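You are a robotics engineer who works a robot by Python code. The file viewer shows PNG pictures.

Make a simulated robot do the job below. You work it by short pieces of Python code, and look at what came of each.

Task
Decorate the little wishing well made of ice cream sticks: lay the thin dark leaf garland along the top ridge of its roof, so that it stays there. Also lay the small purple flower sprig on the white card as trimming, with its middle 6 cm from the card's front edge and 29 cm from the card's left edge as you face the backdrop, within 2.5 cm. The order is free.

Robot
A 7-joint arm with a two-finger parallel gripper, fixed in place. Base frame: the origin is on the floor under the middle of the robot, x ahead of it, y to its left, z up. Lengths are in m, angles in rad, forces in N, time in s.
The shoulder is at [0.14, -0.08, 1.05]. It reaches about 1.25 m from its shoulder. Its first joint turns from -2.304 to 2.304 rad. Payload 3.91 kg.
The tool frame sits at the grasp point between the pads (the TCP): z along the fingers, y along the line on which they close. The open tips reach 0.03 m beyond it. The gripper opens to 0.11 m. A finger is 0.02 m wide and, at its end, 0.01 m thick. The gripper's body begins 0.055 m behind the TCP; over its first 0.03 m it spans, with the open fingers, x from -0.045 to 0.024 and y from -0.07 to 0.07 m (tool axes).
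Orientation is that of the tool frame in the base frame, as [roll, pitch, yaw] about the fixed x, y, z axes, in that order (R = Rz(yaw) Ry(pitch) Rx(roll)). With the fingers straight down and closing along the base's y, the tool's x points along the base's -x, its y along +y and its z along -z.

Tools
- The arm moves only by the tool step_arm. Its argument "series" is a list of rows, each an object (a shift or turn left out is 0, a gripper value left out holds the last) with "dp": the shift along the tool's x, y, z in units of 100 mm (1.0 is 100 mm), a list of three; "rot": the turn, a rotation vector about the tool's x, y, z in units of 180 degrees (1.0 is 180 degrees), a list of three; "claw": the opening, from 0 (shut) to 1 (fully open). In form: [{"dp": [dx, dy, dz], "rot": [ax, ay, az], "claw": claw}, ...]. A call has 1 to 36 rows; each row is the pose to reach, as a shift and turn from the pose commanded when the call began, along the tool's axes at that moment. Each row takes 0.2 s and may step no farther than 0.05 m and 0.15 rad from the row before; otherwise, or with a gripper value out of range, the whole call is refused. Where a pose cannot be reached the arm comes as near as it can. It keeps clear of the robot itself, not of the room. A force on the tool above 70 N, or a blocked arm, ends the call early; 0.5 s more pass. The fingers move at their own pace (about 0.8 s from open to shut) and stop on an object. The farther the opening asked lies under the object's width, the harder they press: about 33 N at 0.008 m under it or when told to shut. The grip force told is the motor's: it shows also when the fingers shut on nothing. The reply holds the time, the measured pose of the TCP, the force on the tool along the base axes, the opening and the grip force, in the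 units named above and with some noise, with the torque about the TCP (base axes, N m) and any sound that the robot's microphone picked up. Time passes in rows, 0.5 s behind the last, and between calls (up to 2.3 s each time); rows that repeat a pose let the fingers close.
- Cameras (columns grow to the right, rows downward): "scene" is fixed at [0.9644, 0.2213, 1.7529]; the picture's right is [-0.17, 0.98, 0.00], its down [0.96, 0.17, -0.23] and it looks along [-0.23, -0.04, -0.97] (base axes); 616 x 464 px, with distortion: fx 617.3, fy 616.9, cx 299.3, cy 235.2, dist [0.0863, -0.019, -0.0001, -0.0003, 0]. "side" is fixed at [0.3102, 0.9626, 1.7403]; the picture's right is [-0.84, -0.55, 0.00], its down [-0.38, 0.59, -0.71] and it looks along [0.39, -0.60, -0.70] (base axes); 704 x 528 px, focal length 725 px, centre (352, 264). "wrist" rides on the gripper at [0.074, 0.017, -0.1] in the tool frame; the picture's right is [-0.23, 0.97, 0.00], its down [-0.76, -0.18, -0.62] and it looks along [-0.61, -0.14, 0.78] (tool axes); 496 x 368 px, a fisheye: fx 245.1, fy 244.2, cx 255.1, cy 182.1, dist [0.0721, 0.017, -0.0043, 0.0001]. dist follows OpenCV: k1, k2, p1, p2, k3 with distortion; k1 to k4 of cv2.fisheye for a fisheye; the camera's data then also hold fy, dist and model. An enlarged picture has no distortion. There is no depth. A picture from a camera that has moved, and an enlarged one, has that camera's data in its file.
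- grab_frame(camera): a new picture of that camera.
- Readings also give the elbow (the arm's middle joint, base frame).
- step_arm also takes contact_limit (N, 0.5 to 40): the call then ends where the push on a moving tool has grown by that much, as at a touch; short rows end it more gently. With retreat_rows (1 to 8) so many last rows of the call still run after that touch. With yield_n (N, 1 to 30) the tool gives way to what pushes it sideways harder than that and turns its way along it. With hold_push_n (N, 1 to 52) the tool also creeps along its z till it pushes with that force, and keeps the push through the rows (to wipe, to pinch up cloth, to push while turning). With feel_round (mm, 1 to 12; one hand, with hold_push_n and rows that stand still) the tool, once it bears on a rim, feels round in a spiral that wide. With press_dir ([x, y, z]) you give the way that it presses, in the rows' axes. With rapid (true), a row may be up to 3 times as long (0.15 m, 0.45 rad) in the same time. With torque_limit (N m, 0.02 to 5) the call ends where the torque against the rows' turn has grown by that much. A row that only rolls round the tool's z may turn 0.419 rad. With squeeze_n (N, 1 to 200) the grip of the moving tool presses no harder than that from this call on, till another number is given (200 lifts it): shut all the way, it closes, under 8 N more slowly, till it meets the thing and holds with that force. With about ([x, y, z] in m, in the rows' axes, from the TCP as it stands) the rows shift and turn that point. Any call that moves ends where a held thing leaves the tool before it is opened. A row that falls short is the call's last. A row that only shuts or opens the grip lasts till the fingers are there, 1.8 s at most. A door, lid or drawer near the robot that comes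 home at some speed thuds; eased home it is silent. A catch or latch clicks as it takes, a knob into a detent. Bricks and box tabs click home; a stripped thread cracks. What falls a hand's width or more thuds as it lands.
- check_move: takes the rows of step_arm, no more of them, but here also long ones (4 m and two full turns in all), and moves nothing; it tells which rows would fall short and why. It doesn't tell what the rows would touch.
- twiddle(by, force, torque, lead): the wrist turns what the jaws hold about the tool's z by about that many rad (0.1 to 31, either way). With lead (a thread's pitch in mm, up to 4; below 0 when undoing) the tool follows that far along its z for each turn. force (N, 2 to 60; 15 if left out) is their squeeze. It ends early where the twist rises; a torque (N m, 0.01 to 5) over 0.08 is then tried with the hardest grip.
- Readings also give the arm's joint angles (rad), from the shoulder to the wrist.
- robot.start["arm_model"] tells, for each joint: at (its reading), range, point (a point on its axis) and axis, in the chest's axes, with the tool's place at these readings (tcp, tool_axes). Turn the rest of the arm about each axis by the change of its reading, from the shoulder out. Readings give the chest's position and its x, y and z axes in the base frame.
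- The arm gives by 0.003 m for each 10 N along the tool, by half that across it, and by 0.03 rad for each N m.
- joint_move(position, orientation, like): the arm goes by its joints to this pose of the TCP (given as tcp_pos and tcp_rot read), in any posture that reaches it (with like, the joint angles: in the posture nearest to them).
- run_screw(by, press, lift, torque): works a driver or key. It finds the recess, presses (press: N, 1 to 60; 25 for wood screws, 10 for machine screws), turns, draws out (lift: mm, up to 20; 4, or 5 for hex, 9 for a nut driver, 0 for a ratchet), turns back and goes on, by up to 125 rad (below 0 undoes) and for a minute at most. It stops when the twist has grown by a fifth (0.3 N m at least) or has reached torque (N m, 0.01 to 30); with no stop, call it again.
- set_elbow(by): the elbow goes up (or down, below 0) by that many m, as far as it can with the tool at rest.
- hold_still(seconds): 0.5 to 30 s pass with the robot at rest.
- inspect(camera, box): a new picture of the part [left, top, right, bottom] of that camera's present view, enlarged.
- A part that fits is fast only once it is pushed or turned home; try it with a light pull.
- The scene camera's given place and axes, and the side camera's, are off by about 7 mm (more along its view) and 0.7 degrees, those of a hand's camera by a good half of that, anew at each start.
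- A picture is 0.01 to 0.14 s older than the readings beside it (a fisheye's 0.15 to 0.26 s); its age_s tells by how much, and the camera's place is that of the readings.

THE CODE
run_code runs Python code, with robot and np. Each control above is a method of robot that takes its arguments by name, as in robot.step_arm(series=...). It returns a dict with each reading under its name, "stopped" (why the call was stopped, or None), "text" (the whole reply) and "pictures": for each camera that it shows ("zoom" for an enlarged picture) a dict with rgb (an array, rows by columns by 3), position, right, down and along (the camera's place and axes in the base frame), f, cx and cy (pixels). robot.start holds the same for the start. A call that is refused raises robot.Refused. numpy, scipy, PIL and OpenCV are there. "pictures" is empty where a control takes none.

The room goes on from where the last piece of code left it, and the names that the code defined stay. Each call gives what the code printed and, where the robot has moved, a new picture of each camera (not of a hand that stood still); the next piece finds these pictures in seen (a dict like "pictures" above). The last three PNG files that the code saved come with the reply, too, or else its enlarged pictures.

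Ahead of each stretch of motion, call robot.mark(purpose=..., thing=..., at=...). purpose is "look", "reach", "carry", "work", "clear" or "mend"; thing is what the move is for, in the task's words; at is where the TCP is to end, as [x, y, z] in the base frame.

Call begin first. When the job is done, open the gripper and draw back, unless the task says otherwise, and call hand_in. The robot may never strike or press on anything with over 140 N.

Request:
begin()

```text
The code runs in /workdir/runs/start0.
clock: 0.0
tcp_pos: [0.6441, 0.0648, 1.0897]
tcp_rot: [-3.142, 0.0, -3.14]
force: [-0.6, -0.3, -0.3]
wrist_torque: [-0.03, 0.0, 0.0]
grip_width: 0.1101
gripper_force: 0.1
joint angles: [-0.274, 0.129, 0.005, 2.138, -0.002, 0.874, 0.281]
elbow: [0.2469, -0.0502, 1.5805]
chest position: [0.1405, -0.0008, 1.0496]
chest axes: [[1.0, -0.0002, 0.0], [0.0002, 1.0, 0.0], [0.0, 0.0, 1.0]]
at 0 s; pictures: scene, wrist, side
```

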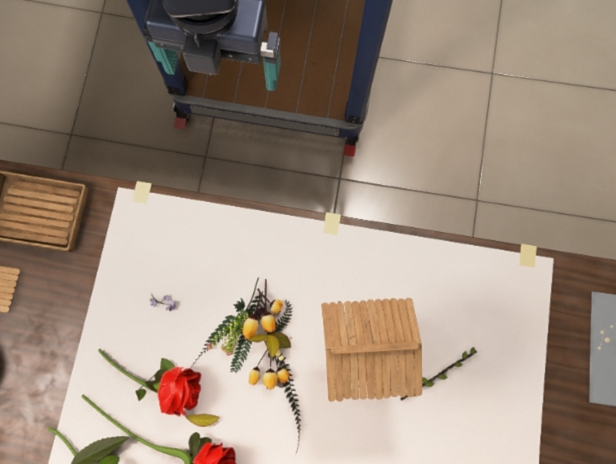

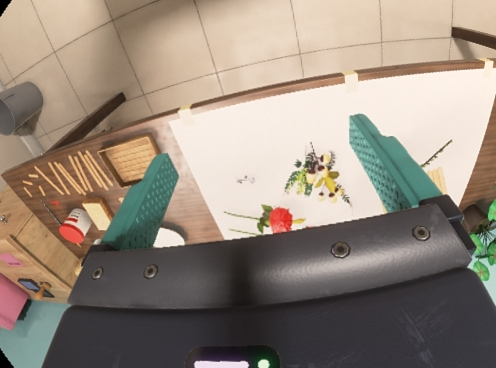

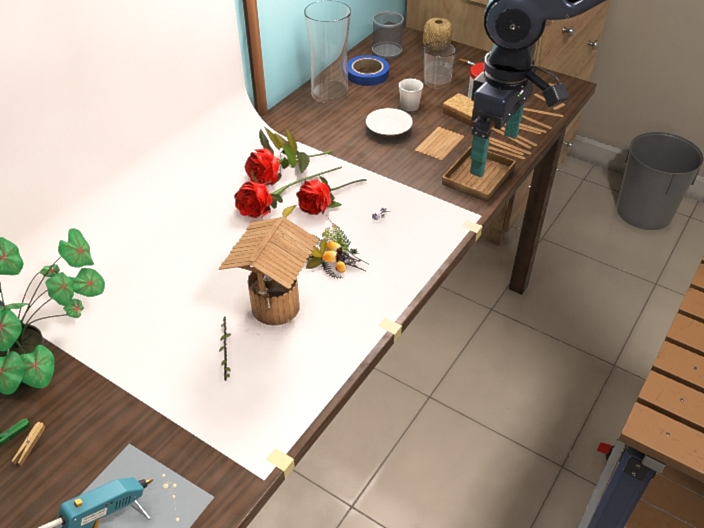

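```python
import numpy as np, cv2
from PIL import Image
print(robot.start.keys())
print(robot.start['arm_model'])
for k,v in robot.start['pictures'].items():
    print(k,{a:b for a,b in v.items() if a!='rgb'})
def sv(r,name,key='zoom'):
    p=r['pictures'][key]; Image.fromarray(p['rgb']).save(name); print(name,p['rgb'].shape,{a:b for a,b in p.items() if a!='rgb'}); return p
z1=sv(robot.inspect(camera='scene',box=[310,280,490,415]),'z1.png')
z2=sv(robot.inspect(camera='side',box=[170,205,410,390]),'z2.png')
z3=sv(robot.inspect(camera='scene',box=[125,270,205,330]),'z3.png')
```

```text
dict_keys(['stopped', 'text', 'clock', 'tcp_pos', 'tcp_rot', 'force', 'wrist_torque', 'grip_width', 'gripper_force', 'joint angles', 'elbow', 'chest position', 'chest axes', 'pictures', 'arm_model'])
{'at': [-0.27454, 0.12915, 0.00489, 2.13733, -0.00087, 0.87511, 0.28013], 'range': [[-2.25147, 2.25147], [-1.46608, 2.05949], [-2.56563, 2.56563], [0.03491, 2.56563], [-2.86234, 2.86234], [-2.00713, 2.00713], [-3.00197, 3.00197]], 'point': [[0.0, -0.08, -0.1698], [-0.0001, -0.08, 0.0002], [0.02, -0.0743, 0.1611], [0.1094, -0.0489, 0.5308], [0.2547, -0.0072, 0.4626], [0.5051, 0.0648, 0.2451], [0.5052, 0.0648, 0.1751]], 'axis': [[0.0, 0.0, -1.0], [-0.2712, 0.9625, 0.0], [0.1239, 0.0349, 0.9917], [-0.2758, 0.9612, 0.0006], [0.7378, 0.2121, -0.6408], [-0.2764, 0.9611, -0.0001], [0.0002, 0.0, -1.0]], 'slides': [False, False, False, False, False, False, False], 'tcp': [0.5052, 0.0648, 0.0401], 'tool_axes': [[-1.0, 0.0002, -0.0002], [0.0002, 1.0, 0.0], [0.0002, 0.0, -1.0]]}
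scene {'position': array([0.9644, 0.2213, 1.7529]), 'right': array([-0.1748,  0.9846,  0.    ]), 'down': array([ 0.9573,  0.1699, -0.2339]), 'along': array([-0.2303, -0.0409, -0.9723]), 'f': 617.3, 'cx': 299.3, 'cy': 235.2, 'fy': 616.9, 'dist': array([ 0.0863, -0.019 , -0.0001, -0.0003,  0.    ]), 'model': 'radial', 'age_s': 0.111}
wrist {'position': array([0.5721, 0.0811, 1.1898]), 'right': array([ 0.2281,  0.9737, -0.0011]), 'down': array([ 0.7618, -0.1778,  0.6229]), 'along': array([ 0.6063, -0.1429, -0.7822]), 'f': 245.1, 'cx': 255.1, 'cy': 182.1, 'fy': 244.2, 'dist': array([ 0.0721,  0.017 , -0.0043,  0.0001]), 'model': 'fisheye', 'age_s': 0.222}
side {'position': array([0.3102, 0.9626, 1.7403]), 'right': array([-0.8357, -0.5492,  0.    ]), 'down': array([-0.3848,  0.5856, -0.7134]), 'along': array([ 0.3918, -0.5962, -0.7007]), 'f': 725.3, 'cx': 352.0, 'cy': 264.0, 'age_s': 0.105}
z1.png (462, 616, 3) {'position': array([0.9644, 0.2213, 1.7529]), 'right': array([-0.1748,  0.9846,  0.    ]), 'down': array([ 0.9573,  0.1699, -0.2339]), 'along': array([-0.2303, -0.0409, -0.9723]), 'f': 2125.2, 'cx': -36.0, 'cy': -153.1, 'age_s': 0.111}
z2.png (528, 704, 3) {'position': array([0.3102, 0.9626, 1.7403]), 'right': array([-0.8357, -0.5492,  0.    ]), 'down': array([-0.3848,  0.5856, -0.7134]), 'along': array([ 0.3918, -0.5962, -0.7007]), 'f': 2070.1, 'cx': 529.0, 'cy': 168.4, 'age_s': 0.105}
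z3.png (462, 616, 3) {'position': array([0.9644, 0.2213, 1.7529]), 'right': array([-0.1748,  0.9846,  0.    ]), 'down': array([ 0.9573,  0.1699, -0.2339]), 'along': array([-0.2303, -0.0409, -0.9723]), 'f': 4763.0, 'cx': 1337.7, 'cy': -266.8, 'age_s': 0.111}
at 0 s; pictures: z1.png, z2.png, z3.png
```

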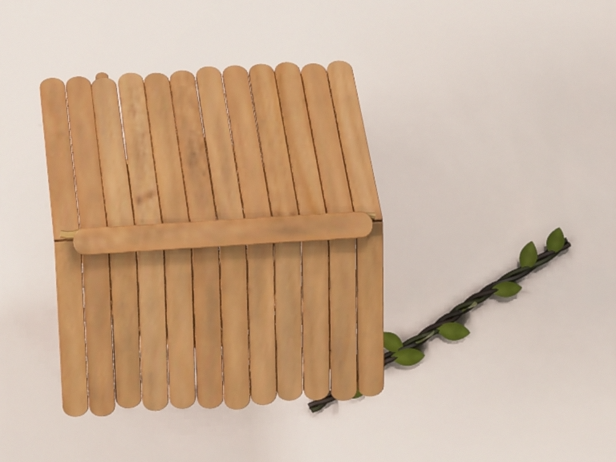

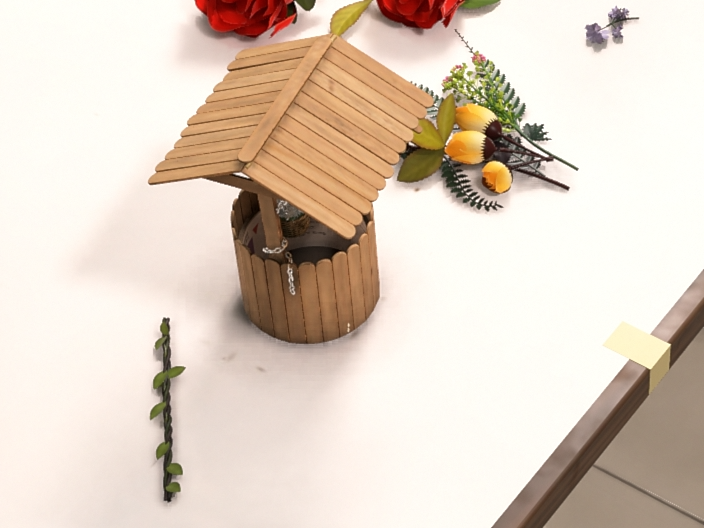

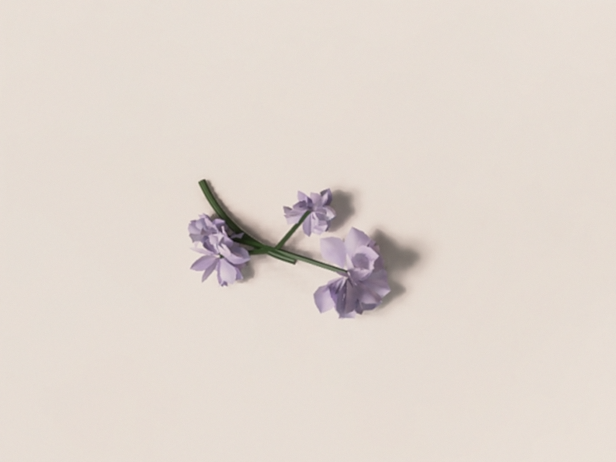

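```python
def ray(p,uv):
    u,v=uv
    fx=p['f']; fy=p.get('fy',fx)
    K=np.array([[fx,0,p['cx']],[0,fy,p['cy']],[0,0,1.]])
    pt=np.array([[[u,v]]],float)
    m=p.get('model')
    if m=='fisheye': x,y=cv2.fisheye.undistortPoints(pt,K,np.array(p['dist'],float).reshape(4,1))[0,0]
    elif 'dist' in p: x,y=cv2.undistortPoints(pt,K,np.array(p['dist'],float))[0,0]
    else: x,y=(u-p['cx'])/fx,(v-p['cy'])/fy
    d=x*np.array(p['right'])+y*np.array(p['down'])+np.array(p['along'])
    return np.array(p['position'],float),d/np.linalg.norm(d)
def tri(*obs):
    A=np.zeros((3,3));b=np.zeros(3);rs=[]
    for p,uv in obs:
        o,d=ray(p,uv);M=np.eye(3)-np.outer(d,d);A+=M;b+=M@o;rs.append((o,M))
    X=np.linalg.solve(A,b)
    return X.round(4),[round(float(np.linalg.norm(M@(X-o))),4) for o,M in rs]
def onz(p,uv,z):
    o,d=ray(p,uv);return o+d*(z-o[2])/d[2]
def proj(p,X):
    X=np.array(X,float)-p['position'];c=np.array([X@p['right'],X@p['down'],X@p['along']])
    fx=p['f']; fy=p.get('fy',fx)
    K=np.array([[fx,0,p['cx']],[0,fy,p['cy']],[0,0,1.]])
    if p.get('model')=='fisheye': return cv2.fisheye.projectPoints(c.reshape(1,1,3),np.zeros(3),np.zeros(3),K,np.array(p['dist'],float).reshape(4,1))[0][0,0]
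    return cv2.projectPoints(c.reshape(1,1,3),np.zeros(3),np.zeros(3),K,np.array(p.get('dist',np.zeros(5)),float))[0][0,0]
S0=robot.start['pictures']
z4=sv(robot.inspect(camera='side',box=[215,210,333,298]),'z4.png')
z5=sv(robot.inspect(camera='side',box=[170,305,288,393]),'z5.png')
z6=sv(robot.inspect(camera='side',box=[340,184,420,244]),'z6.png')
```

```text
z4.png (528, 704, 3) {'position': array([0.3102, 0.9626, 1.7403]), 'right': array([-0.8357, -0.5492,  0.    ]), 'down': array([-0.3848,  0.5856, -0.7134]), 'along': array([ 0.3918, -0.5962, -0.7007]), 'f': 4327.4, 'cx': 817.4, 'cy': 323.7, 'age_s': 0.105}
z5.png (528, 704, 3) {'position': array([0.3102, 0.9626, 1.7403]), 'right': array([-0.8357, -0.5492,  0.    ]), 'down': array([-0.3848,  0.5856, -0.7134]), 'along': array([ 0.3918, -0.5962, -0.7007]), 'f': 4327.4, 'cx': 1085.8, 'cy': -243.1, 'age_s': 0.105}
z6.png (528, 704, 3) {'position': array([0.3102, 0.9626, 1.7403]), 'right': array([-0.8357, -0.5492,  0.    ]), 'down': array([-0.3848,  0.5856, -0.7134]), 'along': array([ 0.3918, -0.5962, -0.7007]), 'f': 6382.9, 'cx': 105.6, 'cy': 704.0, 'age_s': 0.105}
at 0 s; pictures: z4.png, z5.png, z6.png
```

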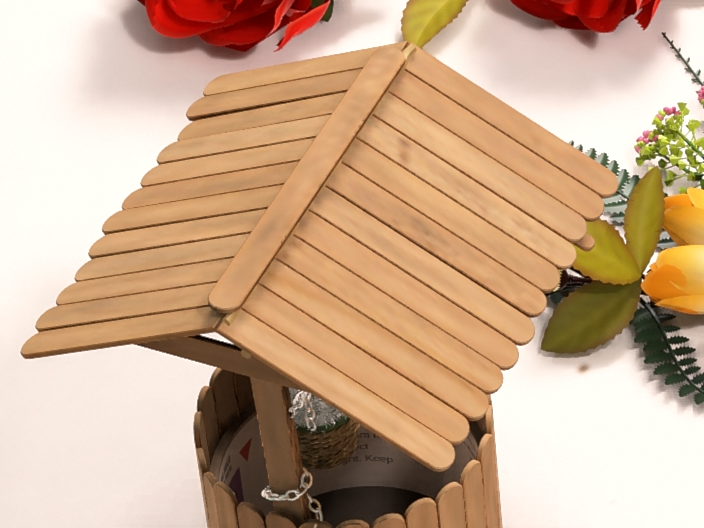

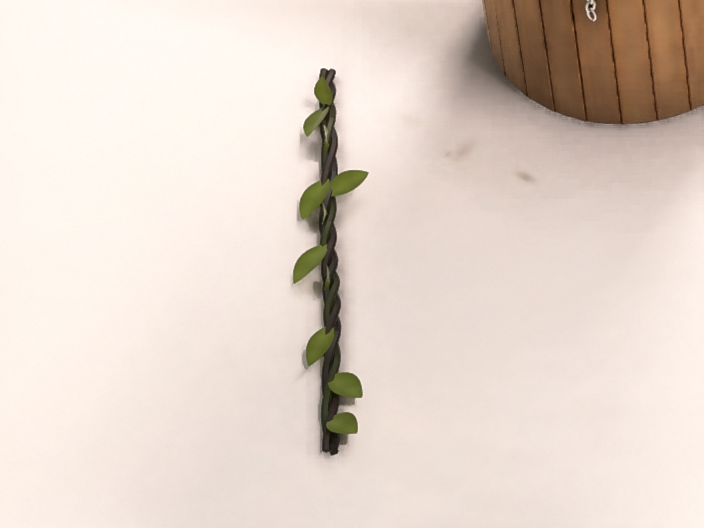

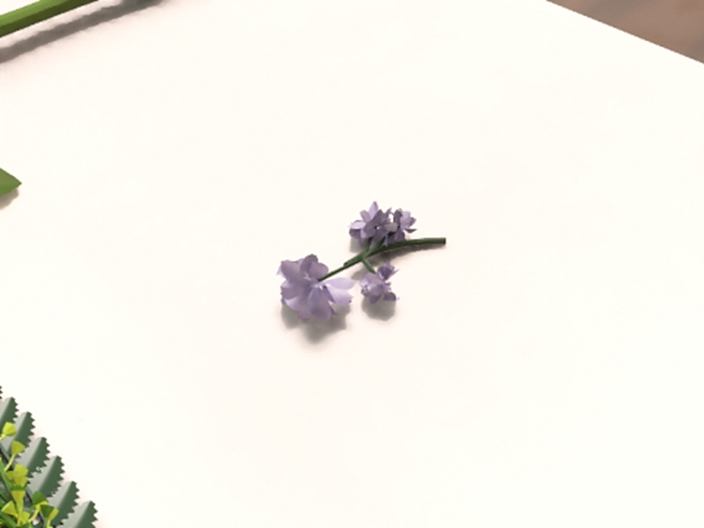

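```python
def mosaic(ps,name,cols=2):
    h=max(p['rgb'].shape[0] for p in ps);w=max(p['rgb'].shape[1] for p in ps)
    rows=(len(ps)+cols-1)//cols
    M=np.zeros((h*rows,w*cols,3),np.uint8)
    for i,p in enumerate(ps):
        a=p['rgb'];M[(i//cols)*h:(i//cols)*h+a.shape[0],(i%cols)*w:(i%cols)*w+a.shape[1]]=a
    Image.fromarray(M).save(name)
def ins(cam,box): return robot.inspect(camera=cam,box=box)['pictures']['zoom']
z7=sv(robot.inspect(camera='scene',box=[480,220,582,297]),'z7.png')
z8=sv(robot.inspect(camera='side',box=[220,420,338,508]),'z8.png')
z9=sv(robot.inspect(camera='scene',box=[80,155,182,232]),'z9.png')
```

```text
z7.png (462, 616, 3) {'position': array([0.9644, 0.2213, 1.7529]), 'right': array([-0.1748,  0.9846,  0.    ]), 'down': array([ 0.9573,  0.1699, -0.2339]), 'along': array([-0.2303, -0.0409, -0.9723]), 'f': 3731.5, 'cx': -1074.7, 'cy': 91.1, 'age_s': 0.111}
z8.png (528, 704, 3) {'position': array([0.3102, 0.9626, 1.7403]), 'right': array([-0.8357, -0.5492,  0.    ]), 'down': array([-0.3848,  0.5856, -0.7134]), 'along': array([ 0.3918, -0.5962, -0.7007]), 'f': 4327.4, 'cx': 787.5, 'cy': -929.2, 'age_s': 0.105}
z9.png (462, 616, 3) {'position': array([0.9644, 0.2213, 1.7529]), 'right': array([-0.1748,  0.9846,  0.    ]), 'down': array([ 0.9573,  0.1699, -0.2339]), 'along': array([-0.2303, -0.0409, -0.9723]), 'f': 3719.7, 'cx': 1313.3, 'cy': 481.0, 'age_s': 0.111}
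at 0 s; pictures: z7.png, z8.png, z9.png
```

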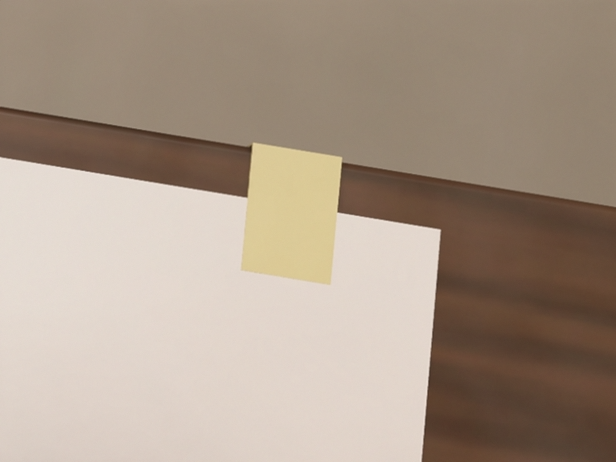

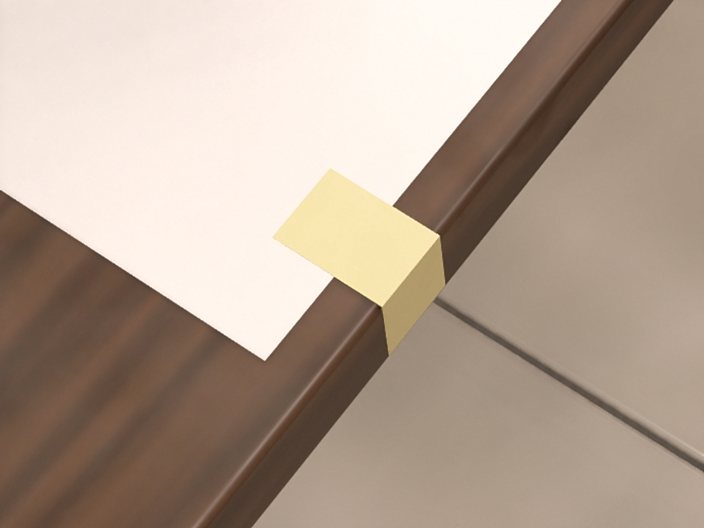

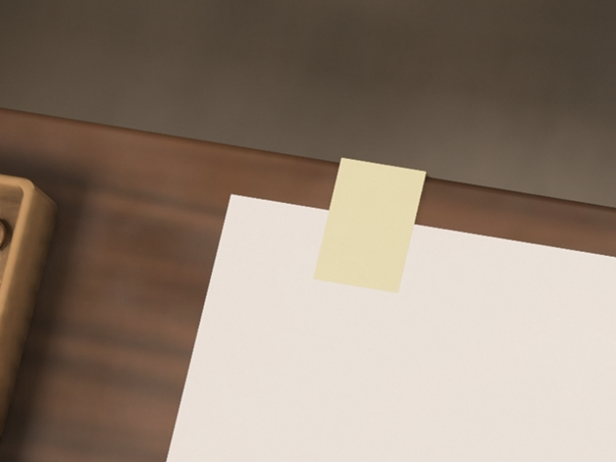

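```python
z10=sv(robot.inspect(camera='side',box=[415,175,533,263]),'z10.png')
z11=sv(robot.inspect(camera='side',box=[335,285,453,373]),'z11.png')
z12=sv(robot.inspect(camera='scene',box=[280,185,382,262]),'z12.png')
```

```text
z10.png (528, 704, 3) {'position': array([0.3102, 0.9626, 1.7403]), 'right': array([-0.8357, -0.5492,  0.    ]), 'down': array([-0.3848,  0.5856, -0.7134]), 'along': array([ 0.3918, -0.5962, -0.7007]), 'f': 4327.4, 'cx': -375.9, 'cy': 532.5, 'age_s': 0.105}
z11.png (528, 704, 3) {'position': array([0.3102, 0.9626, 1.7403]), 'right': array([-0.8357, -0.5492,  0.    ]), 'down': array([-0.3848,  0.5856, -0.7134]), 'along': array([ 0.3918, -0.5962, -0.7007]), 'f': 4327.4, 'cx': 101.4, 'cy': -123.8, 'age_s': 0.105}
z12.png (462, 616, 3) {'position': array([0.9644, 0.2213, 1.7529]), 'right': array([-0.1748,  0.9846,  0.    ]), 'down': array([ 0.9573,  0.1699, -0.2339]), 'along': array([-0.2303, -0.0409, -0.9723]), 'f': 3704.0, 'cx': 118.0, 'cy': 301.2, 'age_s': 0.111}
at 0 s; pictures: z10.png, z11.png, z12.png
```

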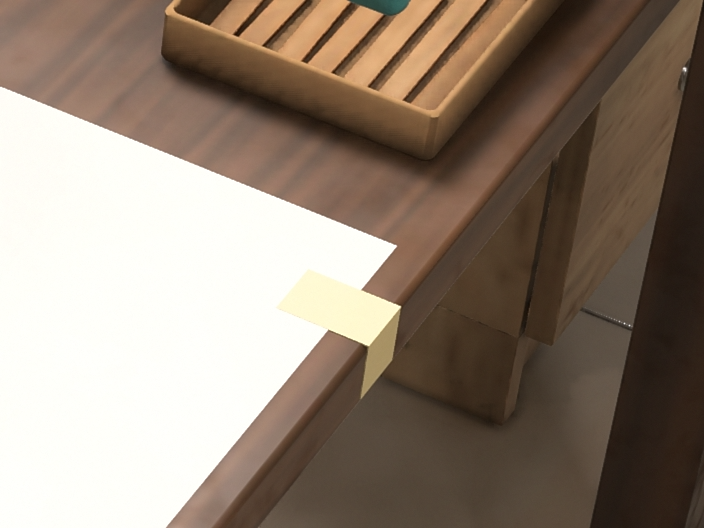

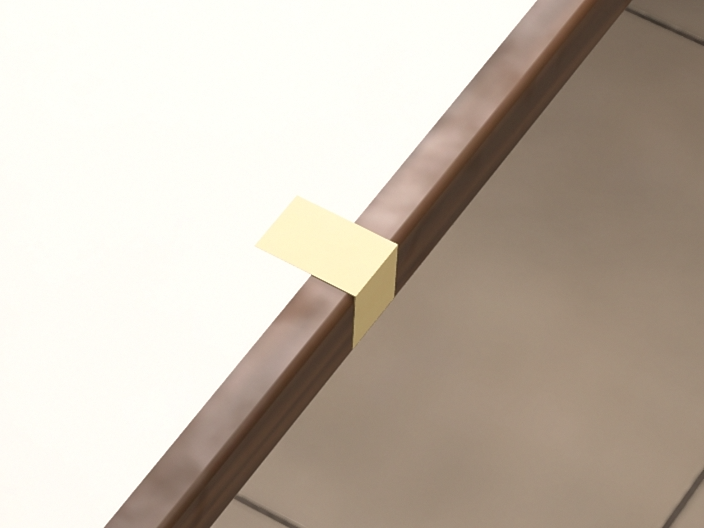

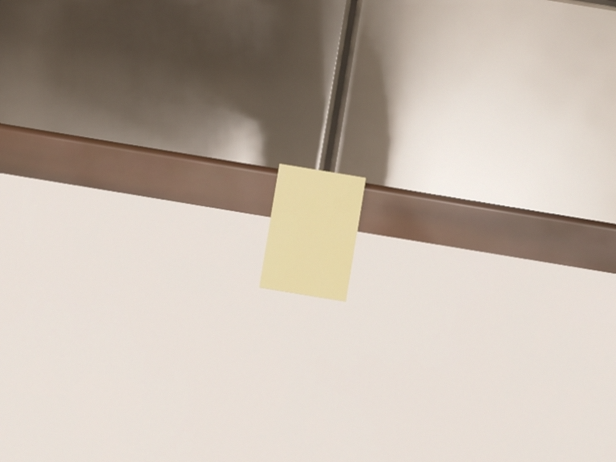

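```python
z13=sv(robot.inspect(camera='side',box=[440,95,558,183]),'z13.png')
z14=sv(robot.inspect(camera='scene',box=[135,0,295,120]),'z14.png')
z15=sv(robot.inspect(camera='wrist',box=[150,40,490,290]),'z15.png')
```

```text
z13.png (528, 704, 3) {'position': array([0.3102, 0.9626, 1.7403]), 'right': array([-0.8357, -0.5492,  0.    ]), 'down': array([-0.3848,  0.5856, -0.7134]), 'along': array([ 0.3918, -0.5962, -0.7007]), 'f': 4327.4, 'cx': -525.0, 'cy': 1009.8, 'age_s': 0.105}
z14.png (462, 616, 3) {'position': array([0.9644, 0.2213, 1.7529]), 'right': array([-0.1748,  0.9846,  0.    ]), 'down': array([ 0.9573,  0.1699, -0.2339]), 'along': array([-0.2303, -0.0409, -0.9723]), 'f': 2397.3, 'cx': 632.3, 'cy': 904.2, 'age_s': 0.111}
z15.png (496, 496, 3) {'position': array([0.5721, 0.0811, 1.1898]), 'right': array([ 0.2281,  0.9737, -0.0011]), 'down': array([ 0.7618, -0.1778,  0.6229]), 'along': array([ 0.6063, -0.1429, -0.7822]), 'f': 259.1, 'cx': 128.3, 'cy': 279.0, 'age_s': 0.222}
at 0 s; pictures: z13.png, z14.png, z15.png
```

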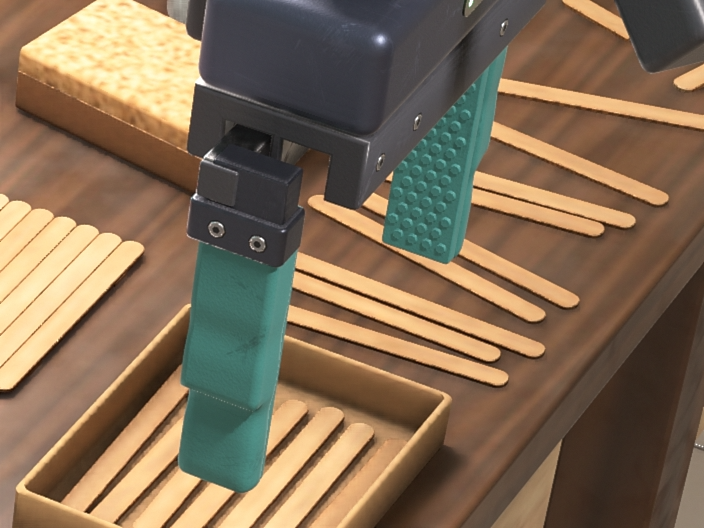

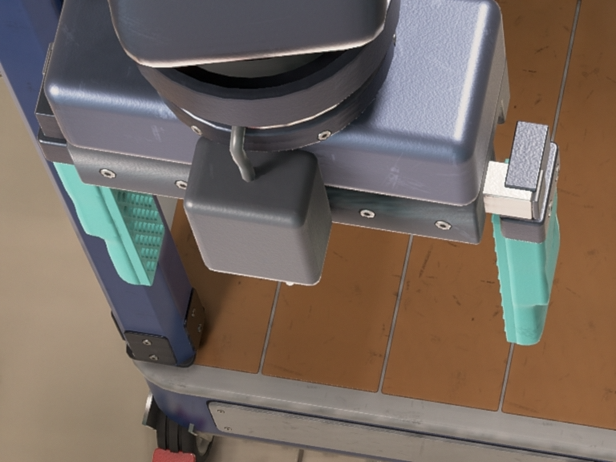

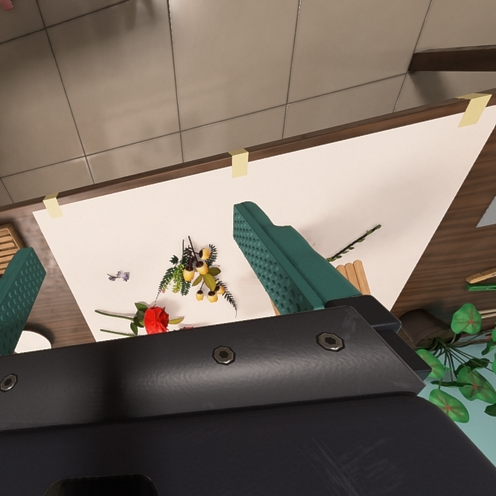

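```python
pts={
'cardL':[(z7,(440.5,229.5)),(z8,(265,360.5))],
'tLa':[(z7,(241,270)),(z8,(331,168))],
'tLb':[(z7,(330.5,284)),(z8,(272.5,237.5))],
'tLc':[(z7,(342,157)),(z8,(383,306))],
'tLd':[(z7,(253,143)),(z8,(440,236))],
'cardR':[(z9,(231,194.5)),(z10,(396.5,245.5)),(z15,(33,212))],
'tRa':[(z9,(314,279)),(z10,(309,270))],
'tRb':[(z9,(399,292.5)),(z10,(278,307))],
'tRc':[(z9,(426,171.5)),(z10,(369,346))],
'tRd':[(z9,(341.5,158)),(z10,(400,307))],
'tMa':[(z12,(260,287.5)),(z11,(296.5,195.5)),(z15,(232.5,178))],
'tMb':[(z12,(346,301)),(z11,(254.5,246.5)),(z15,(247,174.5))],
'tMc':[(z12,(365.5,177.5)),(z11,(356,296.5)),(z15,(249,148.5))],
'tMd':[(z12,(279.5,164)),(z11,(397,245)),(z15,(231.5,153))],
'gA':[(z1,(310,408)),(z5,(328,70))],
'gB':[(z1,(568,242)),(z5,(330,452)),(z15,(380.5,225.5))],
'ridgeR':[(z1,(73,241.5)),(z4,(393,46))],
'ridgeL':[(z1,(372.5,224.5)),(z4,(221,309))],
'sprigEnd':[(z3,(202,181)),(z6,(445,241))],
'sprigFork':[(z3,(277,249)),(z6,(362,258))],
'eaveFR':[(z1,(52,79)),(z4,(616,188))],
'eaveFL':[(z1,(339,61)),(z4,(451,464))],
'eaveBL':[(z1,(371,396)),(z4,(24,349))],
'eaveBR':[(z1,(75,416)),(z4,(205,88))],
}
for k,v in pts.items(): print(k,tri(*v[:2]),tri(*v) if len(v)>2 else '')
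tcp=np.array(robot.start['tcp_pos'])
for sy in (-1,1):
  for dy in (0.055,0.065):
    for dx in (-0.01,0.01):
        X=tcp+[dx,sy*dy,-0.03]; print(X,proj(z13,X).round(1),proj(z14,X).round(1),proj(z15,X).round(1))
```

```text
cardL (array([0.7041, 0.5863, 0.7805]), [0.0044, 0.0044]) 
tLa (array([0.7239, 0.5352, 0.7796]), [0.004, 0.004]) 
tLb (array([0.7237, 0.5589, 0.78  ]), [0.0042, 0.0042]) 
tLc (array([0.6891, 0.5588, 0.7805]), [0.0044, 0.0044]) 
tLd (array([0.6892, 0.5353, 0.7797]), [0.0044, 0.0044]) 
cardR (array([ 0.7062, -0.1267,  0.7719]), [0.0027, 0.0027]) (array([ 0.7089, -0.121 ,  0.778 ]), [0.0058, 0.0039, 0.0063])
tRa (array([ 0.7257, -0.0986,  0.7717]), [0.0024, 0.0024]) 
tRb (array([ 0.7254, -0.0746,  0.7727]), [0.0022, 0.0022]) 
tRc (array([ 0.6908, -0.0748,  0.7724]), [0.003, 0.003]) 
tRd (array([ 0.6909, -0.0988,  0.772 ]), [0.003, 0.003]) 
tMa (array([0.7251, 0.2198, 0.7754]), [0.0035, 0.0035]) (array([0.7288, 0.2155, 0.773 ]), [0.0071, 0.0042, 0.0081])
tMb (array([0.7249, 0.2435, 0.7755]), [0.0037, 0.0037]) (array([0.7288, 0.2386, 0.7718]), [0.0079, 0.0042, 0.0087])
tMc (array([0.69  , 0.2434, 0.7758]), [0.004, 0.004]) (array([0.6929, 0.239 , 0.7714]), [0.0073, 0.0041, 0.0069])
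tMd (array([0.6902, 0.2196, 0.7753]), [0.004, 0.004]) (array([0.6933, 0.2147, 0.7708]), [0.0076, 0.0042, 0.0075])
gA (array([0.9602, 0.3772, 0.7798]), [0.0019, 0.0019]) 
gB (array([0.8687, 0.4824, 0.7798]), [0.0028, 0.0028]) (array([0.8746, 0.477 , 0.7711]), [0.0103, 0.003, 0.0106])
ridgeR (array([0.9164, 0.2551, 0.9424]), [0.0015, 0.0015]) 
ridgeL (array([0.8902, 0.3648, 0.9423]), [0.0011, 0.0011]) 
sprigEnd (array([ 0.8683, -0.0335,  0.7737]), [0.0014, 0.0014]) 
sprigFork (array([ 0.8796, -0.0144,  0.7768]), [0.0013, 0.0013]) 
eaveFR (array([0.8529, 0.238 , 0.9072]), [0.0016, 0.0016]) 
eaveFL (array([0.8264, 0.3502, 0.9073]), [0.0024, 0.0024]) 
eaveBL (array([0.9518, 0.3793, 0.9057]), [0.0012, 0.0012]) 
eaveBR (array([0.979 , 0.2679, 0.9057]), [0.0011, 0.0011]) 
[0.6341 0.0098 1.0597] [407.8 282.1] [156.7 303.9] [ 32.8 242.4]
[0.6541 0.0098 1.0597] [340.3 258.7] [142.7 361.1] [ 47.2 269.6]
[ 6.3410e-01 -2.0000e-04  1.0597e+00] [423.2 264.3] [125.9 298.8] [ 17.  245.8]
[ 6.5410e-01 -2.0000e-04  1.0597e+00] [356.  241.1] [111.7 356. ] [ 32.5 272.5]
[0.6341 0.1198 1.0597] [226.8 491. ] [498.2 359.7] [228.9 200.2]
[0.6541 0.1198 1.0597] [156.5 464.7] [486.2 417.6] [228.7 233.8]
[0.6341 0.1298 1.0597] [209.2 511.2] [529.4 364.8] [249.1 195.9]
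[0.6541 0.1298 1.0597] [138.8 484.6] [517.6 422.8] [247.1 230.2]
at 0 s; pictures: none, as the robot has not moved
```

```python
w1=ins('wrist',[155,85,217,147]); w2=ins('wrist',[320,50,382,112]); w3=ins('wrist',[440,40,496,96]); w4=ins('wrist',[215,150,277,212])
w5=ins('wrist',[405,120,467,182]); w6=ins('wrist',[335,95,397,157]); w7=ins('wrist',[135,135,197,197])
mosaic([w1,w2],'a.png');mosaic([w3,w4],'b.png');mosaic([w5,w6,w7],'c.png',3)
for w in (w1,w2,w3,w4,w5,w6,w7): print(w['rgb'].shape,w['f'],w['cx'],w['cy'],w['along'],w['position'])
```

```text
(496, 496, 3) 1717.9 766.2 745.9 [ 0.6063 -0.1429 -0.7822] [0.5721 0.0811 1.1898]
(496, 496, 3) 1487.3 -407.7 940.6 [ 0.6063 -0.1429 -0.7822] [0.5721 0.0811 1.1898]
(496, 496, 3) 881.5 -810.1 823.6 [ 0.6063 -0.1429 -0.7822] [0.5721 0.0811 1.1898]
(496, 496, 3) 1850.3 317.4 256.0 [ 0.6063 -0.1429 -0.7822] [0.5721 0.0811 1.1898]
(496, 496, 3) 1192.0 -807.5 439.8 [ 0.6063 -0.1429 -0.7822] [0.5721 0.0811 1.1898]
(496, 496, 3) 1544.3 -519.8 642.8 [ 0.6063 -0.1429 -0.7822] [0.5721 0.0811 1.1898]
(496, 496, 3) 1729.7 912.7 371.2 [ 0.6063 -0.1429 -0.7822] [0.5721 0.0811 1.1898]
at 0 s; pictures: a.png, b.png, c.png
```

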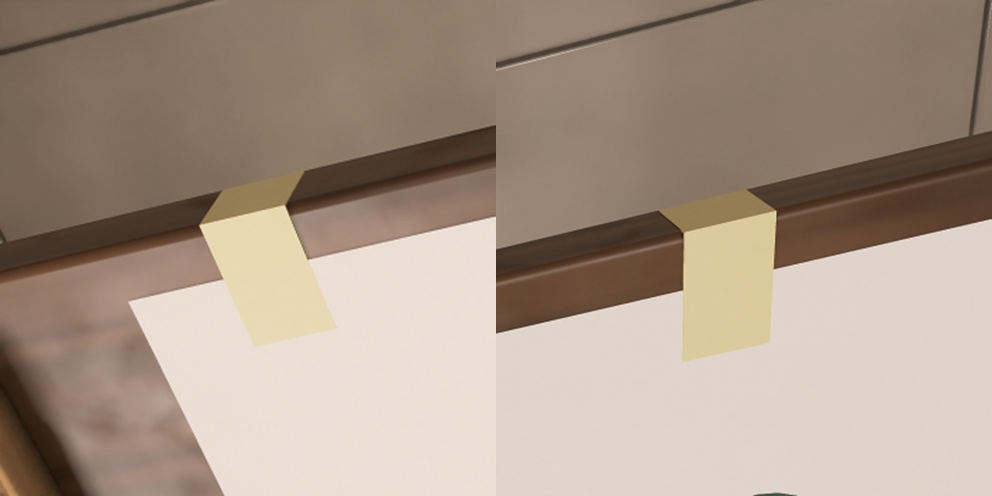

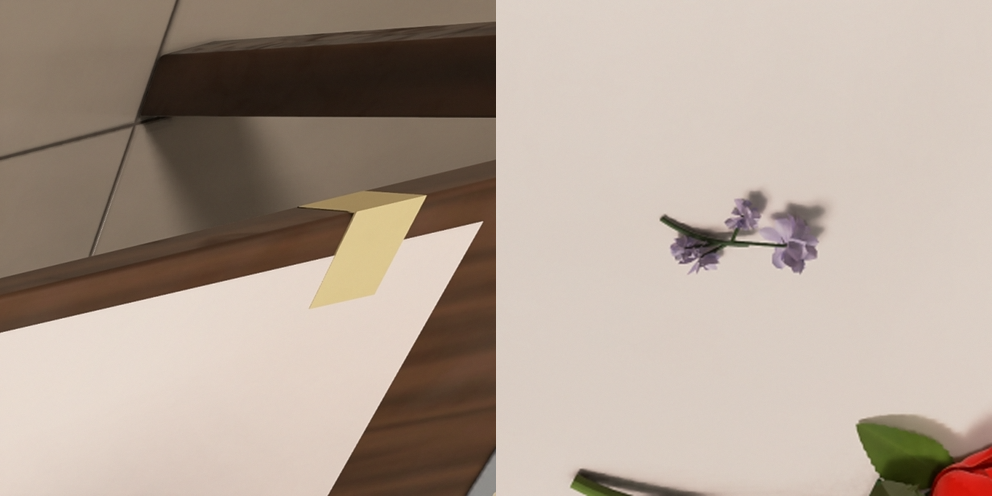

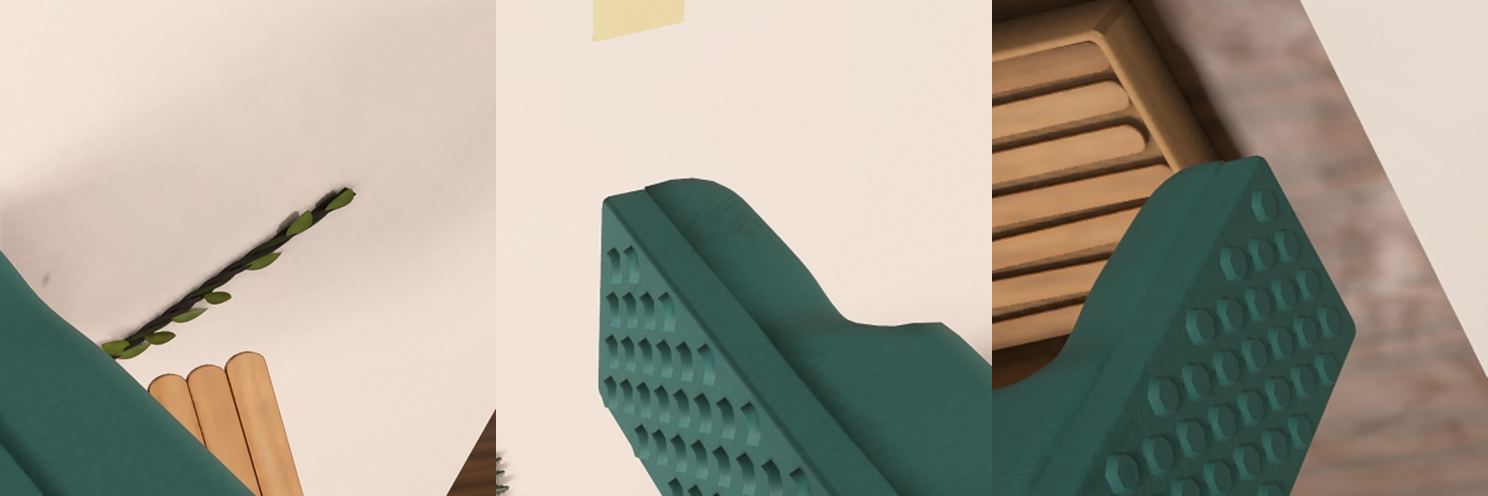

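```python
from scipy.optimize import least_squares
from scipy.spatial.transform import Rotation as Rot
r=robot.grab_frame(camera='wrist'); print(r['text']); print(r['pictures']['wrist']['position'])
def camname(p):
    if np.allclose(p['position'],S0['scene']['position']): return 'scene'
    if np.allclose(p['position'],S0['side']['position']): return 'side'
    return 'wrist'
def Rc(p):
    M=np.array([p['right'],p['down'],p['along']],float).T
    U,_,Vt=np.linalg.svd(M); return U@Vt
def corr(p,c):
    R=Rc(p); q=dict(p); q['position']=np.array(p['position'])+R@c[:3]
    R2=R@Rot.from_rotvec(c[3:]).as_matrix(); q['right'],q['down'],q['along']=R2.T; return q
def nrm(p,uv):
    o,d=ray(p,uv); c=np.linalg.solve(np.array([p['right'],p['down'],p['along']],float).T,d); return c/np.linalg.norm(c)
for k in pts: pts[k]=pts[k][:2]
add={'cardR':(w1,(129,301.5)),'tRa':(w1,(255,346.5)),'tRb':(w1,(337.5,327.5)),'tRc':(w1,(286,206)),'tRd':(w1,(200,226)),
'tMa':(w2,(186,361.5)),'tMb':(w2,(273.5,342)),'tMc':(w2,(280.5,211.5)),'tMd':(w2,(188,232.5)),
'cardL':(w3,(483,221.5)),'tLa':(w3,(309,308.5)),'tLb':(w3,(374,294)),'tLc':(w3,(427,195.5)),'tLd':(w3,(355,211.5)),
'sprigEnd':(w4,(166,218)),'sprigFork':(w4,(236,243)),'gB':(w5,(352,190)),'eaveFL':(w5,(244,352))}
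for k,v in add.items(): pts[k].append(v)
flat=[k for k in pts if k[0]=='t' or k.startswith('card')]
T0=(np.array([0.6457,0.0644,1.0897]),np.diag([-1.,1,-1]))
# finger observations: (picture, uv, pose, sx, sy, width)
fing=[(w6,(106,197),T0,1,1,.11),(w6,(103,392),T0,-1,1,.11),(w7,(270,156),T0,1,-1,.11),(w7,(365,330),T0,-1,-1,.11),
(z13,(383,243),T0,-1,-1,.11),(z13,(448,265),T0,1,-1,.11),(z14,(150,286),T0,-1,-1,.11),(z14,(506,342),T0,-1,1,.11)]
def bundle(verbose=True,ztab=None):
    global C,P,ZT,FG,DP
    keys=list(pts); cams=['scene','side','wrist']
    poses=[]
    def pid(p):
        if camname(p)!='wrist': return -1
        k=tuple(np.round(p['position'],4))
        if k not in poses: poses.append(k)
        return poses.index(k)
    obs=[(i,cams.index(camname(p)),np.array(p['position']),Rc(p),nrm(p,uv),p['f'],pid(p),k) for i,k in enumerate(keys) for p,uv in pts[k]]
    fo=[(cams.index(camname(p)),np.array(p['position']),Rc(p),nrm(p,uv),T,sx,sy,w) for p,uv,T,sx,sy,w in fing]
    n=len(keys)
    x0=np.r_[np.zeros(18),0.775,0.01,0.03,np.concatenate([tri(*pts[k])[0] for k in keys]),np.zeros(6*len(poses))]
    def res(x,show=False):
        c=x[:18].reshape(3,6); zt,hw,tz=x[18:21]; X=x[21:21+3*n].reshape(-1,3); dp=x[21+3*n:].reshape(-1,6); out=[]
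        Rr=[Rot.from_rotvec(ci[3:]).as_matrix() for ci in c]
        Rp=[Rot.from_rotvec(d[3:]).as_matrix() for d in dp]
        for i,ci,o,R,d,f,pi,k in obs:
            oo=o+R@c[ci,:3]; RR=R@Rr[ci]
            if pi>=0: oo=oo+dp[pi,:3]; RR=Rp[pi]@RR
            v=RR.T@(X[i]-oo); L=np.linalg.norm(v); e=(v/L-d)*L
            s=0.0003 if k in flat else 0.0007
            out+=list(e/s)
            if show and np.linalg.norm(e)>0.0006: print(' res',k,cams[ci],pi,(e*1000).round(1))
        for ci,o,R,d,T,sx,sy,w in fo:
            Xf=T[0]+T[1]@[sx*hw,sy*w/2,tz]
            v=(R@Rr[ci]).T@(Xf-o-R@c[ci,:3]); L=np.linalg.norm(v); e=(v/L-d)*L; out+=list(e/0.0007)
            if show: print(' fing',cams[ci],(e*1000).round(1))
        for i,k in enumerate(keys):
            if k in flat: out.append((X[i,2]-zt)/0.0003)
        for ci,s in enumerate((1,1,.55)):
            out+=list(c[ci,:3]/(s*np.array([.005,.005,.009])))+list(c[ci,3:]/(s*0.009))
        for d in dp: out+=list(d[:3]/0.0005)+list(d[3:]/0.001)
        out+=[(hw-0.01)/0.001,(tz-0.03)/0.003]
        if ztab is not None: out.append((zt-tz*0-ztab)/0.0007)
        return np.array(out)
    s=least_squares(res,x0,x_scale=0.01,loss='soft_l1',f_scale=2)
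    x=s.x; C=dict(zip(cams,x[:18].reshape(3,6))); ZT=x[18]; FG=x[19:21]; P=dict(zip(keys,x[21:21+3*n].reshape(-1,3))); DP=dict(zip(poses,x[21+3*n:].reshape(-1,6)))
    sd=np.sqrt(np.diag(np.linalg.inv(s.jac.T@s.jac)))
    if verbose:
        res(x,True); print('cost',s.cost,'ZT',ZT,sd[18],'finger',FG)
        for k in C: print(k,(C[k][:3]*1000).round(1),np.degrees(C[k][3:]).round(2))
        for i,k in enumerate(keys): print(k,P[k].round(4),(sd[21+3*i:24+3*i]*1000).round(1))
bundle()
def cc(p): return corr(p,C[camname(p)])
```

```text
taken
[0.5721 0.0811 1.1898]
 fing wrist [-0.2  0.1  0.1]
 fing wrist [-0.3  0.1  0.1]
 fing wrist [ 0.3 -0.3  0.1]
 fing wrist [ 0.2 -0.2  0.1]
 fing side [-0.  -0.4 -0.1]
 fing side [ 0.1 -0.2 -0. ]
 fing scene [0.6 0.1 0.2]
 fing scene [-0.5 -0.1 -0. ]
cost 15.79445915064803 ZT 0.7527285282495364 0.0035031918933316236 finger [0.00959315 0.02775391]
scene [-6.   6.1 12.3] [-1.12 -0.19  0.39]
side [ 0.4 -4.1  8. ] [-0.27 -0.46 -0.24]
wrist [-0.2 -0.5  2.1] [-0.28 -0.18 -0.22]
cardL [0.7244 0.5816 0.7527] [2.2 2.9 3.5]
tLa [0.7443 0.5299 0.7527] [2.1 2.6 3.5]
tLb [0.7442 0.5538 0.7527] [2.2 2.8 3.5]
tLc [0.7091 0.5537 0.7529] [2.1 2.7 3.5]
tLd [0.7091 0.5298 0.7526] [2.1 2.6 3.5]
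cardR [ 0.7255 -0.1342  0.7527] [1.3 1.5 3.5]
tRa [ 0.7451 -0.1063  0.7526] [1.4 1.4 3.5]
tRb [ 0.7449 -0.0823  0.7529] [1.4 1.3 3.5]
tRc [ 0.71   -0.0824  0.7528] [1.2 1.3 3.5]
tRd [ 0.7102 -0.1064  0.7527] [1.3 1.4 3.5]
tMa [0.7448 0.2121 0.7527] [1.5 1.  3.5]
tMb [0.7446 0.2359 0.7527] [1.5 1.1 3.5]
tMc [0.7095 0.2358 0.7528] [1.5 1.1 3.5]
tMd [0.7096 0.2119 0.7527] [1.4 1.  3.5]
gA [0.9833 0.3709 0.7556] [2.6 2.1 3.9]
gB [0.8909 0.4769 0.7541] [2.4 2.5 3.7]
ridgeR [0.9359 0.2484 0.9247] [2.  1.5 3.2]
ridgeL [0.9099 0.3584 0.9237] [2.  1.9 3.1]
sprigEnd [ 0.889  -0.042   0.7533] [2.  1.4 3.8]
sprigFork [ 0.9004 -0.0231  0.7562] [2.  1.3 3.8]
eaveFR [0.8723 0.231  0.8886] [1.7 1.3 3.2]
eaveFL [0.846  0.3434 0.8873] [1.8 1.7 3.1]
eaveBL [0.9728 0.3732 0.8858] [2.3 2.1 3.3]
eaveBR [0.9999 0.2611 0.8865] [2.4 1.7 3.4]
at 0 s; pictures: none, as the robot has not moved
```

```python
h1=sv(robot.inspect(camera='side',box=[430,20,610,155]),'a.png')
h2=sv(robot.inspect(camera='scene',box=[390,335,492,412]),'b.png')
h3=sv(robot.inspect(camera='scene',box=[70,240,310,420]),'c.png')
```

```text
a.png (528, 704, 3) {'position': array([0.3102, 0.9626, 1.7403]), 'right': array([-0.8357, -0.5492,  0.    ]), 'down': array([-0.3848,  0.5856, -0.7134]), 'along': array([ 0.3918, -0.5962, -0.7007]), 'f': 2836.9, 'cx': -305.1, 'cy': 954.3, 'age_s': 0.105}
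b.png (462, 616, 3) {'position': array([0.9644, 0.2213, 1.7529]), 'right': array([-0.1748,  0.9846,  0.    ]), 'down': array([ 0.9573,  0.1699, -0.2339]), 'along': array([-0.2303, -0.0409, -0.9723]), 'f': 3727.5, 'cx': -539.9, 'cy': -597.3, 'age_s': 0.111}
c.png (462, 616, 3) {'position': array([0.9644, 0.2213, 1.7529]), 'right': array([-0.1748,  0.9846,  0.    ]), 'down': array([ 0.9573,  0.1699, -0.2339]), 'along': array([-0.2303, -0.0409, -0.9723]), 'f': 1595.6, 'cx': 587.0, 'cy': -12.5, 'age_s': 0.111}
at 0 s; pictures: a.png, b.png, c.png
```

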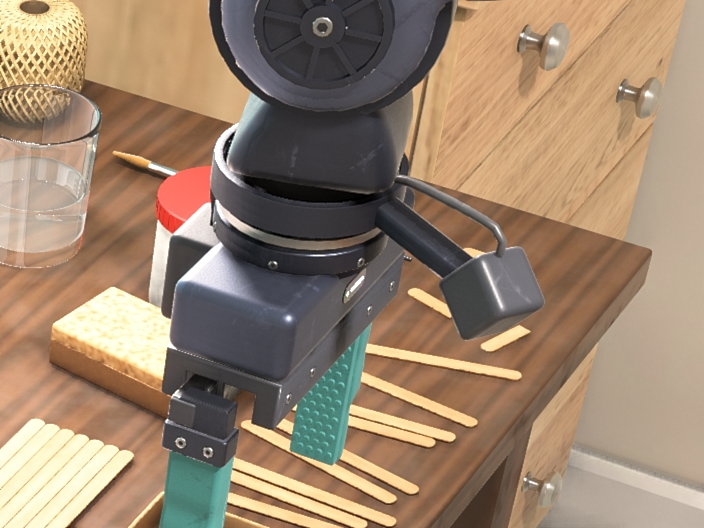

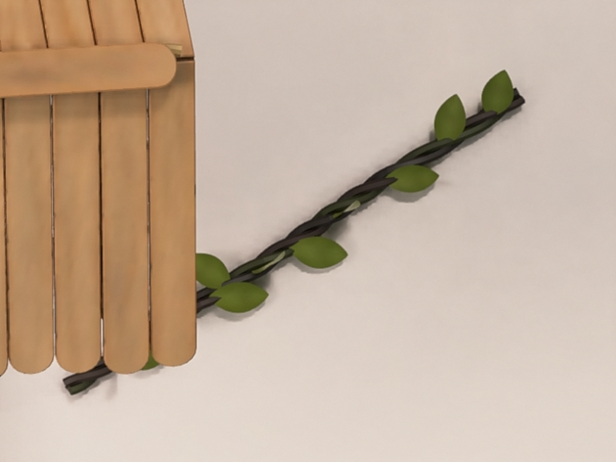

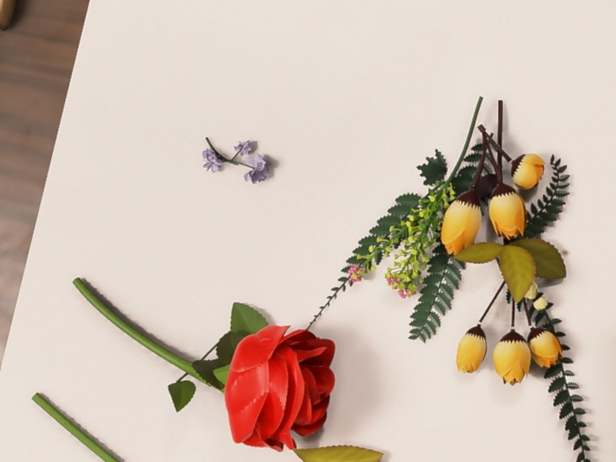

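```python
def tool(X,T=T0): return T[1].T@(np.array(X)-T[0])
for nm,a,b in [('box top',(329,222),(170,238)),('box bot',(320,285),(163,300)),('body top front',(480,178),(174,292)),('body top rear',(500,8),(300,322)),('rail bot front',(482,245),(163,392))]:
    X,e=tri((cc(z14),a),(cc(h1),b)); print(nm,tool(X).round(4),e)
for nm,a,b,c in [('big',(355,275),(312,287),(296,243)),('small',(311,212),(379,285),(247,214)),('clA',(222,258),(371,224),(205,256)),('clB',(207,232),(401,222),(187,250))]:
    print(nm,tri((cc(z3),a),(cc(z6),b),(cc(w4),c)))
# sprig outline
im=z3['rgb'].astype(int); m=((im[...,2]-im[...,1]>6)|((im[...,1]-im[...,0]>3)&(im.sum(2)<330)))
m=cv2.morphologyEx(m.astype(np.uint8),cv2.MORPH_OPEN,np.ones((2,2)))
vv,uu=np.nonzero(m); q=cc(z3)
SP=np.array([onz(q,(u,v),ZT+0.007) for u,v in zip(uu[::3],vv[::3])])
print(SP.min(0),SP.max(0),SP.mean(0)); print(np.linalg.svd(SP[:,:2]-SP[:,:2].mean(0),full_matrices=False)[2])
q=cc(h2)
gA=onz(q,(68,386),ZT+.003); gB=onz(q,(521,95),ZT+.003); print(gA,gB,np.linalg.norm(gA-gB))
gd=(gB-gA)/np.linalg.norm(gB-gA); gm=(gA+gB)/2; gn=np.array([gd[1],-gd[0],0])
for uv in [(490,111),(505,70),(444,140),(458,94),(388,176),(439,176),(292,248),(347,254),(214,294),(268,295),(226,286),(196,254),(350,206),(270,263)]:
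    X=onz(q,uv,ZT+.006); print(uv,round((X-gm)@gd,4),round((X-gm)@gn,4))
```

```text
box top [-0.0422  0.0228 -0.098 ] [0.001, 0.001]
box bot [-0.0447  0.0168 -0.0676] [0.0013, 0.0013]
body top front [-0.0237  0.0578 -0.099 ] [0.0018, 0.0018]
body top rear [ 0.0234  0.0542 -0.1009] [0.0021, 0.0021]
rail bot front [-0.0221  0.056  -0.0573] [0.0002, 0.0002]
big (array([ 0.903 , -0.0054,  0.7583]), [0.0, 0.0003, 0.0003])
small (array([ 0.8917, -0.0176,  0.7553]), [0.0002, 0.0006, 0.0005])
clA (array([ 0.9041, -0.0337,  0.7562]), [0.0, 0.0009, 0.0009])
clB (array([ 0.8992, -0.038 ,  0.7569]), [0.0003, 0.0003, 0.0002])
[ 0.88682082 -0.04080224  0.75972853] [0.91237535 0.00263713 0.75972853] [ 0.9009836  -0.0170579   0.75972853]
[[ 0.07497098  0.99718572]
 [-0.99718572  0.07497098]]
[0.98304029 0.37114481 0.75572853] [0.89078228 0.47700923 0.75572853] 0.14042369492777296
(490, 111) 0.0603 -0.0012
(505, 70) 0.0696 -0.0077
(444, 140) 0.046 -0.0013
(458, 94) 0.0557 -0.009
(388, 176) 0.0285 -0.0013
(439, 176) 0.0397 0.0056
(292, 248) -0.0027 0.0009
(347, 254) 0.0085 0.0094
(214, 294) -0.0261 0.0
(268, 295) -0.0145 0.0074
(226, 286) -0.0224 -0.0
(196, 254) -0.0245 -0.0107
(350, 206) 0.0159 -0.0001
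(270, 263) -0.0096 0.0011
at 0 s; pictures: none, as the robot has not moved
```

```python
CMD=[np.array([0.6452,0.0646,1.0897]),np.diag([-1.,1,-1])]; CLAW=[1.0]
def Rtool(ang,tilt=0):
    # ang: heading of the tool's x (deg); tilt: body leans toward tool +x (deg)
    a=np.radians(ang); x=np.array([np.cos(a),np.sin(a),0]); z=np.array([0,0,-1.]); R=np.c_[x,np.cross(z,x),z]
    return R@Rot.from_rotvec([0,-np.radians(tilt),0]).as_matrix()
def row(p,R,cl=None):
    d={'dp':(CMD[1].T@(np.array(p)-CMD[0])*10).tolist(),'rot':(Rot.from_matrix(CMD[1].T@R).as_rotvec()/np.pi).tolist()}
    if cl is not None: d['claw']=float(np.clip(cl,0,1))
    return d
from math import comb
def plan(ctrl,R1=None,claw=None,step=0.042,rstep=0.12,nmin=3,rwin=(0,1),cwin=(0,1)):
    Q=np.array([CMD[0]]+[np.array(c,float) for c in ctrl]); R1=CMD[1] if R1 is None else R1
    t=np.linspace(0,1,400); k=len(Q)-1
    B=sum(comb(k,i)*(t**i*(1-t)**(k-i))[:,None]*Q[i] for i in range(k+1))
    s=np.r_[0,np.cumsum(np.linalg.norm(np.diff(B,axis=0),axis=1))]; L=s[-1]
    rv=Rot.from_matrix(CMD[1].T@R1).as_rotvec()
    ss=lambda u,w:(lambda a:a*a*(3-2*a) if w!=(0,1) else a)(np.clip((u-w[0])/(w[1]-w[0]),0,1))
    for n in range(nmin,37):
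        tt=(np.arange(n)+.5)/n; v=np.sin(np.pi/2*np.minimum(1,np.minimum(tt,1-tt)/0.3)); u=np.cumsum(v)/v.sum()
        if np.diff(np.r_[0,u]).max()*L<=step and np.diff(np.r_[0,ss(u,rwin)]).max()*np.linalg.norm(rv)<=rstep: break
    out=[]
    for ui in u:
        p=np.array([np.interp(ui*L,s,B[:,j]) for j in range(3)]) if L>1e-9 else Q[0]
        out.append((p,CMD[1]@Rot.from_rotvec(rv*ss(ui,rwin)).as_matrix(),None if claw is None else CLAW[0]+(claw-CLAW[0])*ss(ui,cwin)))
    return out
LOG=[]
def run(path,**kw):
    r=robot.step_arm(series=[row(*a) for a in path],**kw)
    print(r['text'])
    if r['stopped'] is None: CMD[0],CMD[1]=np.array(path[-1][0]),path[-1][1]
    else: CMD[0],CMD[1]=np.array(r['tcp_pos']),Rot.from_euler('xyz',r['tcp_rot']).as_matrix()
    if path[-1][2] is not None: CLAW[0]=path[-1][2]
    LOG.append((CMD[0].copy(),CMD[1].copy(),r)); print('cmd',CMD[0].round(4)); return r
def chk(path): print(robot.check_move(series=[row(*a) for a in path])['text'])
chk([([0.900,-0.020,0.783],Rtool(180),None),([0.785,0.2916,0.783],Rtool(180),None),([0.925,0.438,0.783],Rtool(131,15),None),([0.92,0.32,0.955],Rtool(103,15),None)])
goal=[0.899,-0.020,0.835]
pa=plan([[0.885,-0.016,0.99],goal],claw=0.62)
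print(len(pa)); chk(pa)
robot.mark(purpose='reach',thing='small purple flower sprig',at=[0.900,-0.020,0.783])
r=run(pa)
```

```text
every row is in reach
12
every row is in reach
clock: 3.0
tcp_pos: [0.8993, -0.0213, 0.835]
tcp_rot: [3.137, 0.001, -3.139]
force: [0.2, 0.1, 0.5]
wrist_torque: [0.0, 0.01, 0.02]
grip_width: 0.0691
gripper_force: 0.0
joint angles: [-0.094, 0.785, -0.021, 1.681, 0.031, 0.675, 0.052]
elbow: [0.5529, -0.045, 1.4029]
joints allow a turn about the tool's z of: [3.665, -3.84]
chest position: [0.1405, -0.0009, 1.0496]
chest axes: [[1.0, -0.0002, -0.0001], [0.0002, 1.0, 0.0], [0.0001, 0.0, 1.0]]
cmd [ 0.899 -0.02   0.835]
at 3 s; pictures: scene, wrist, side
```

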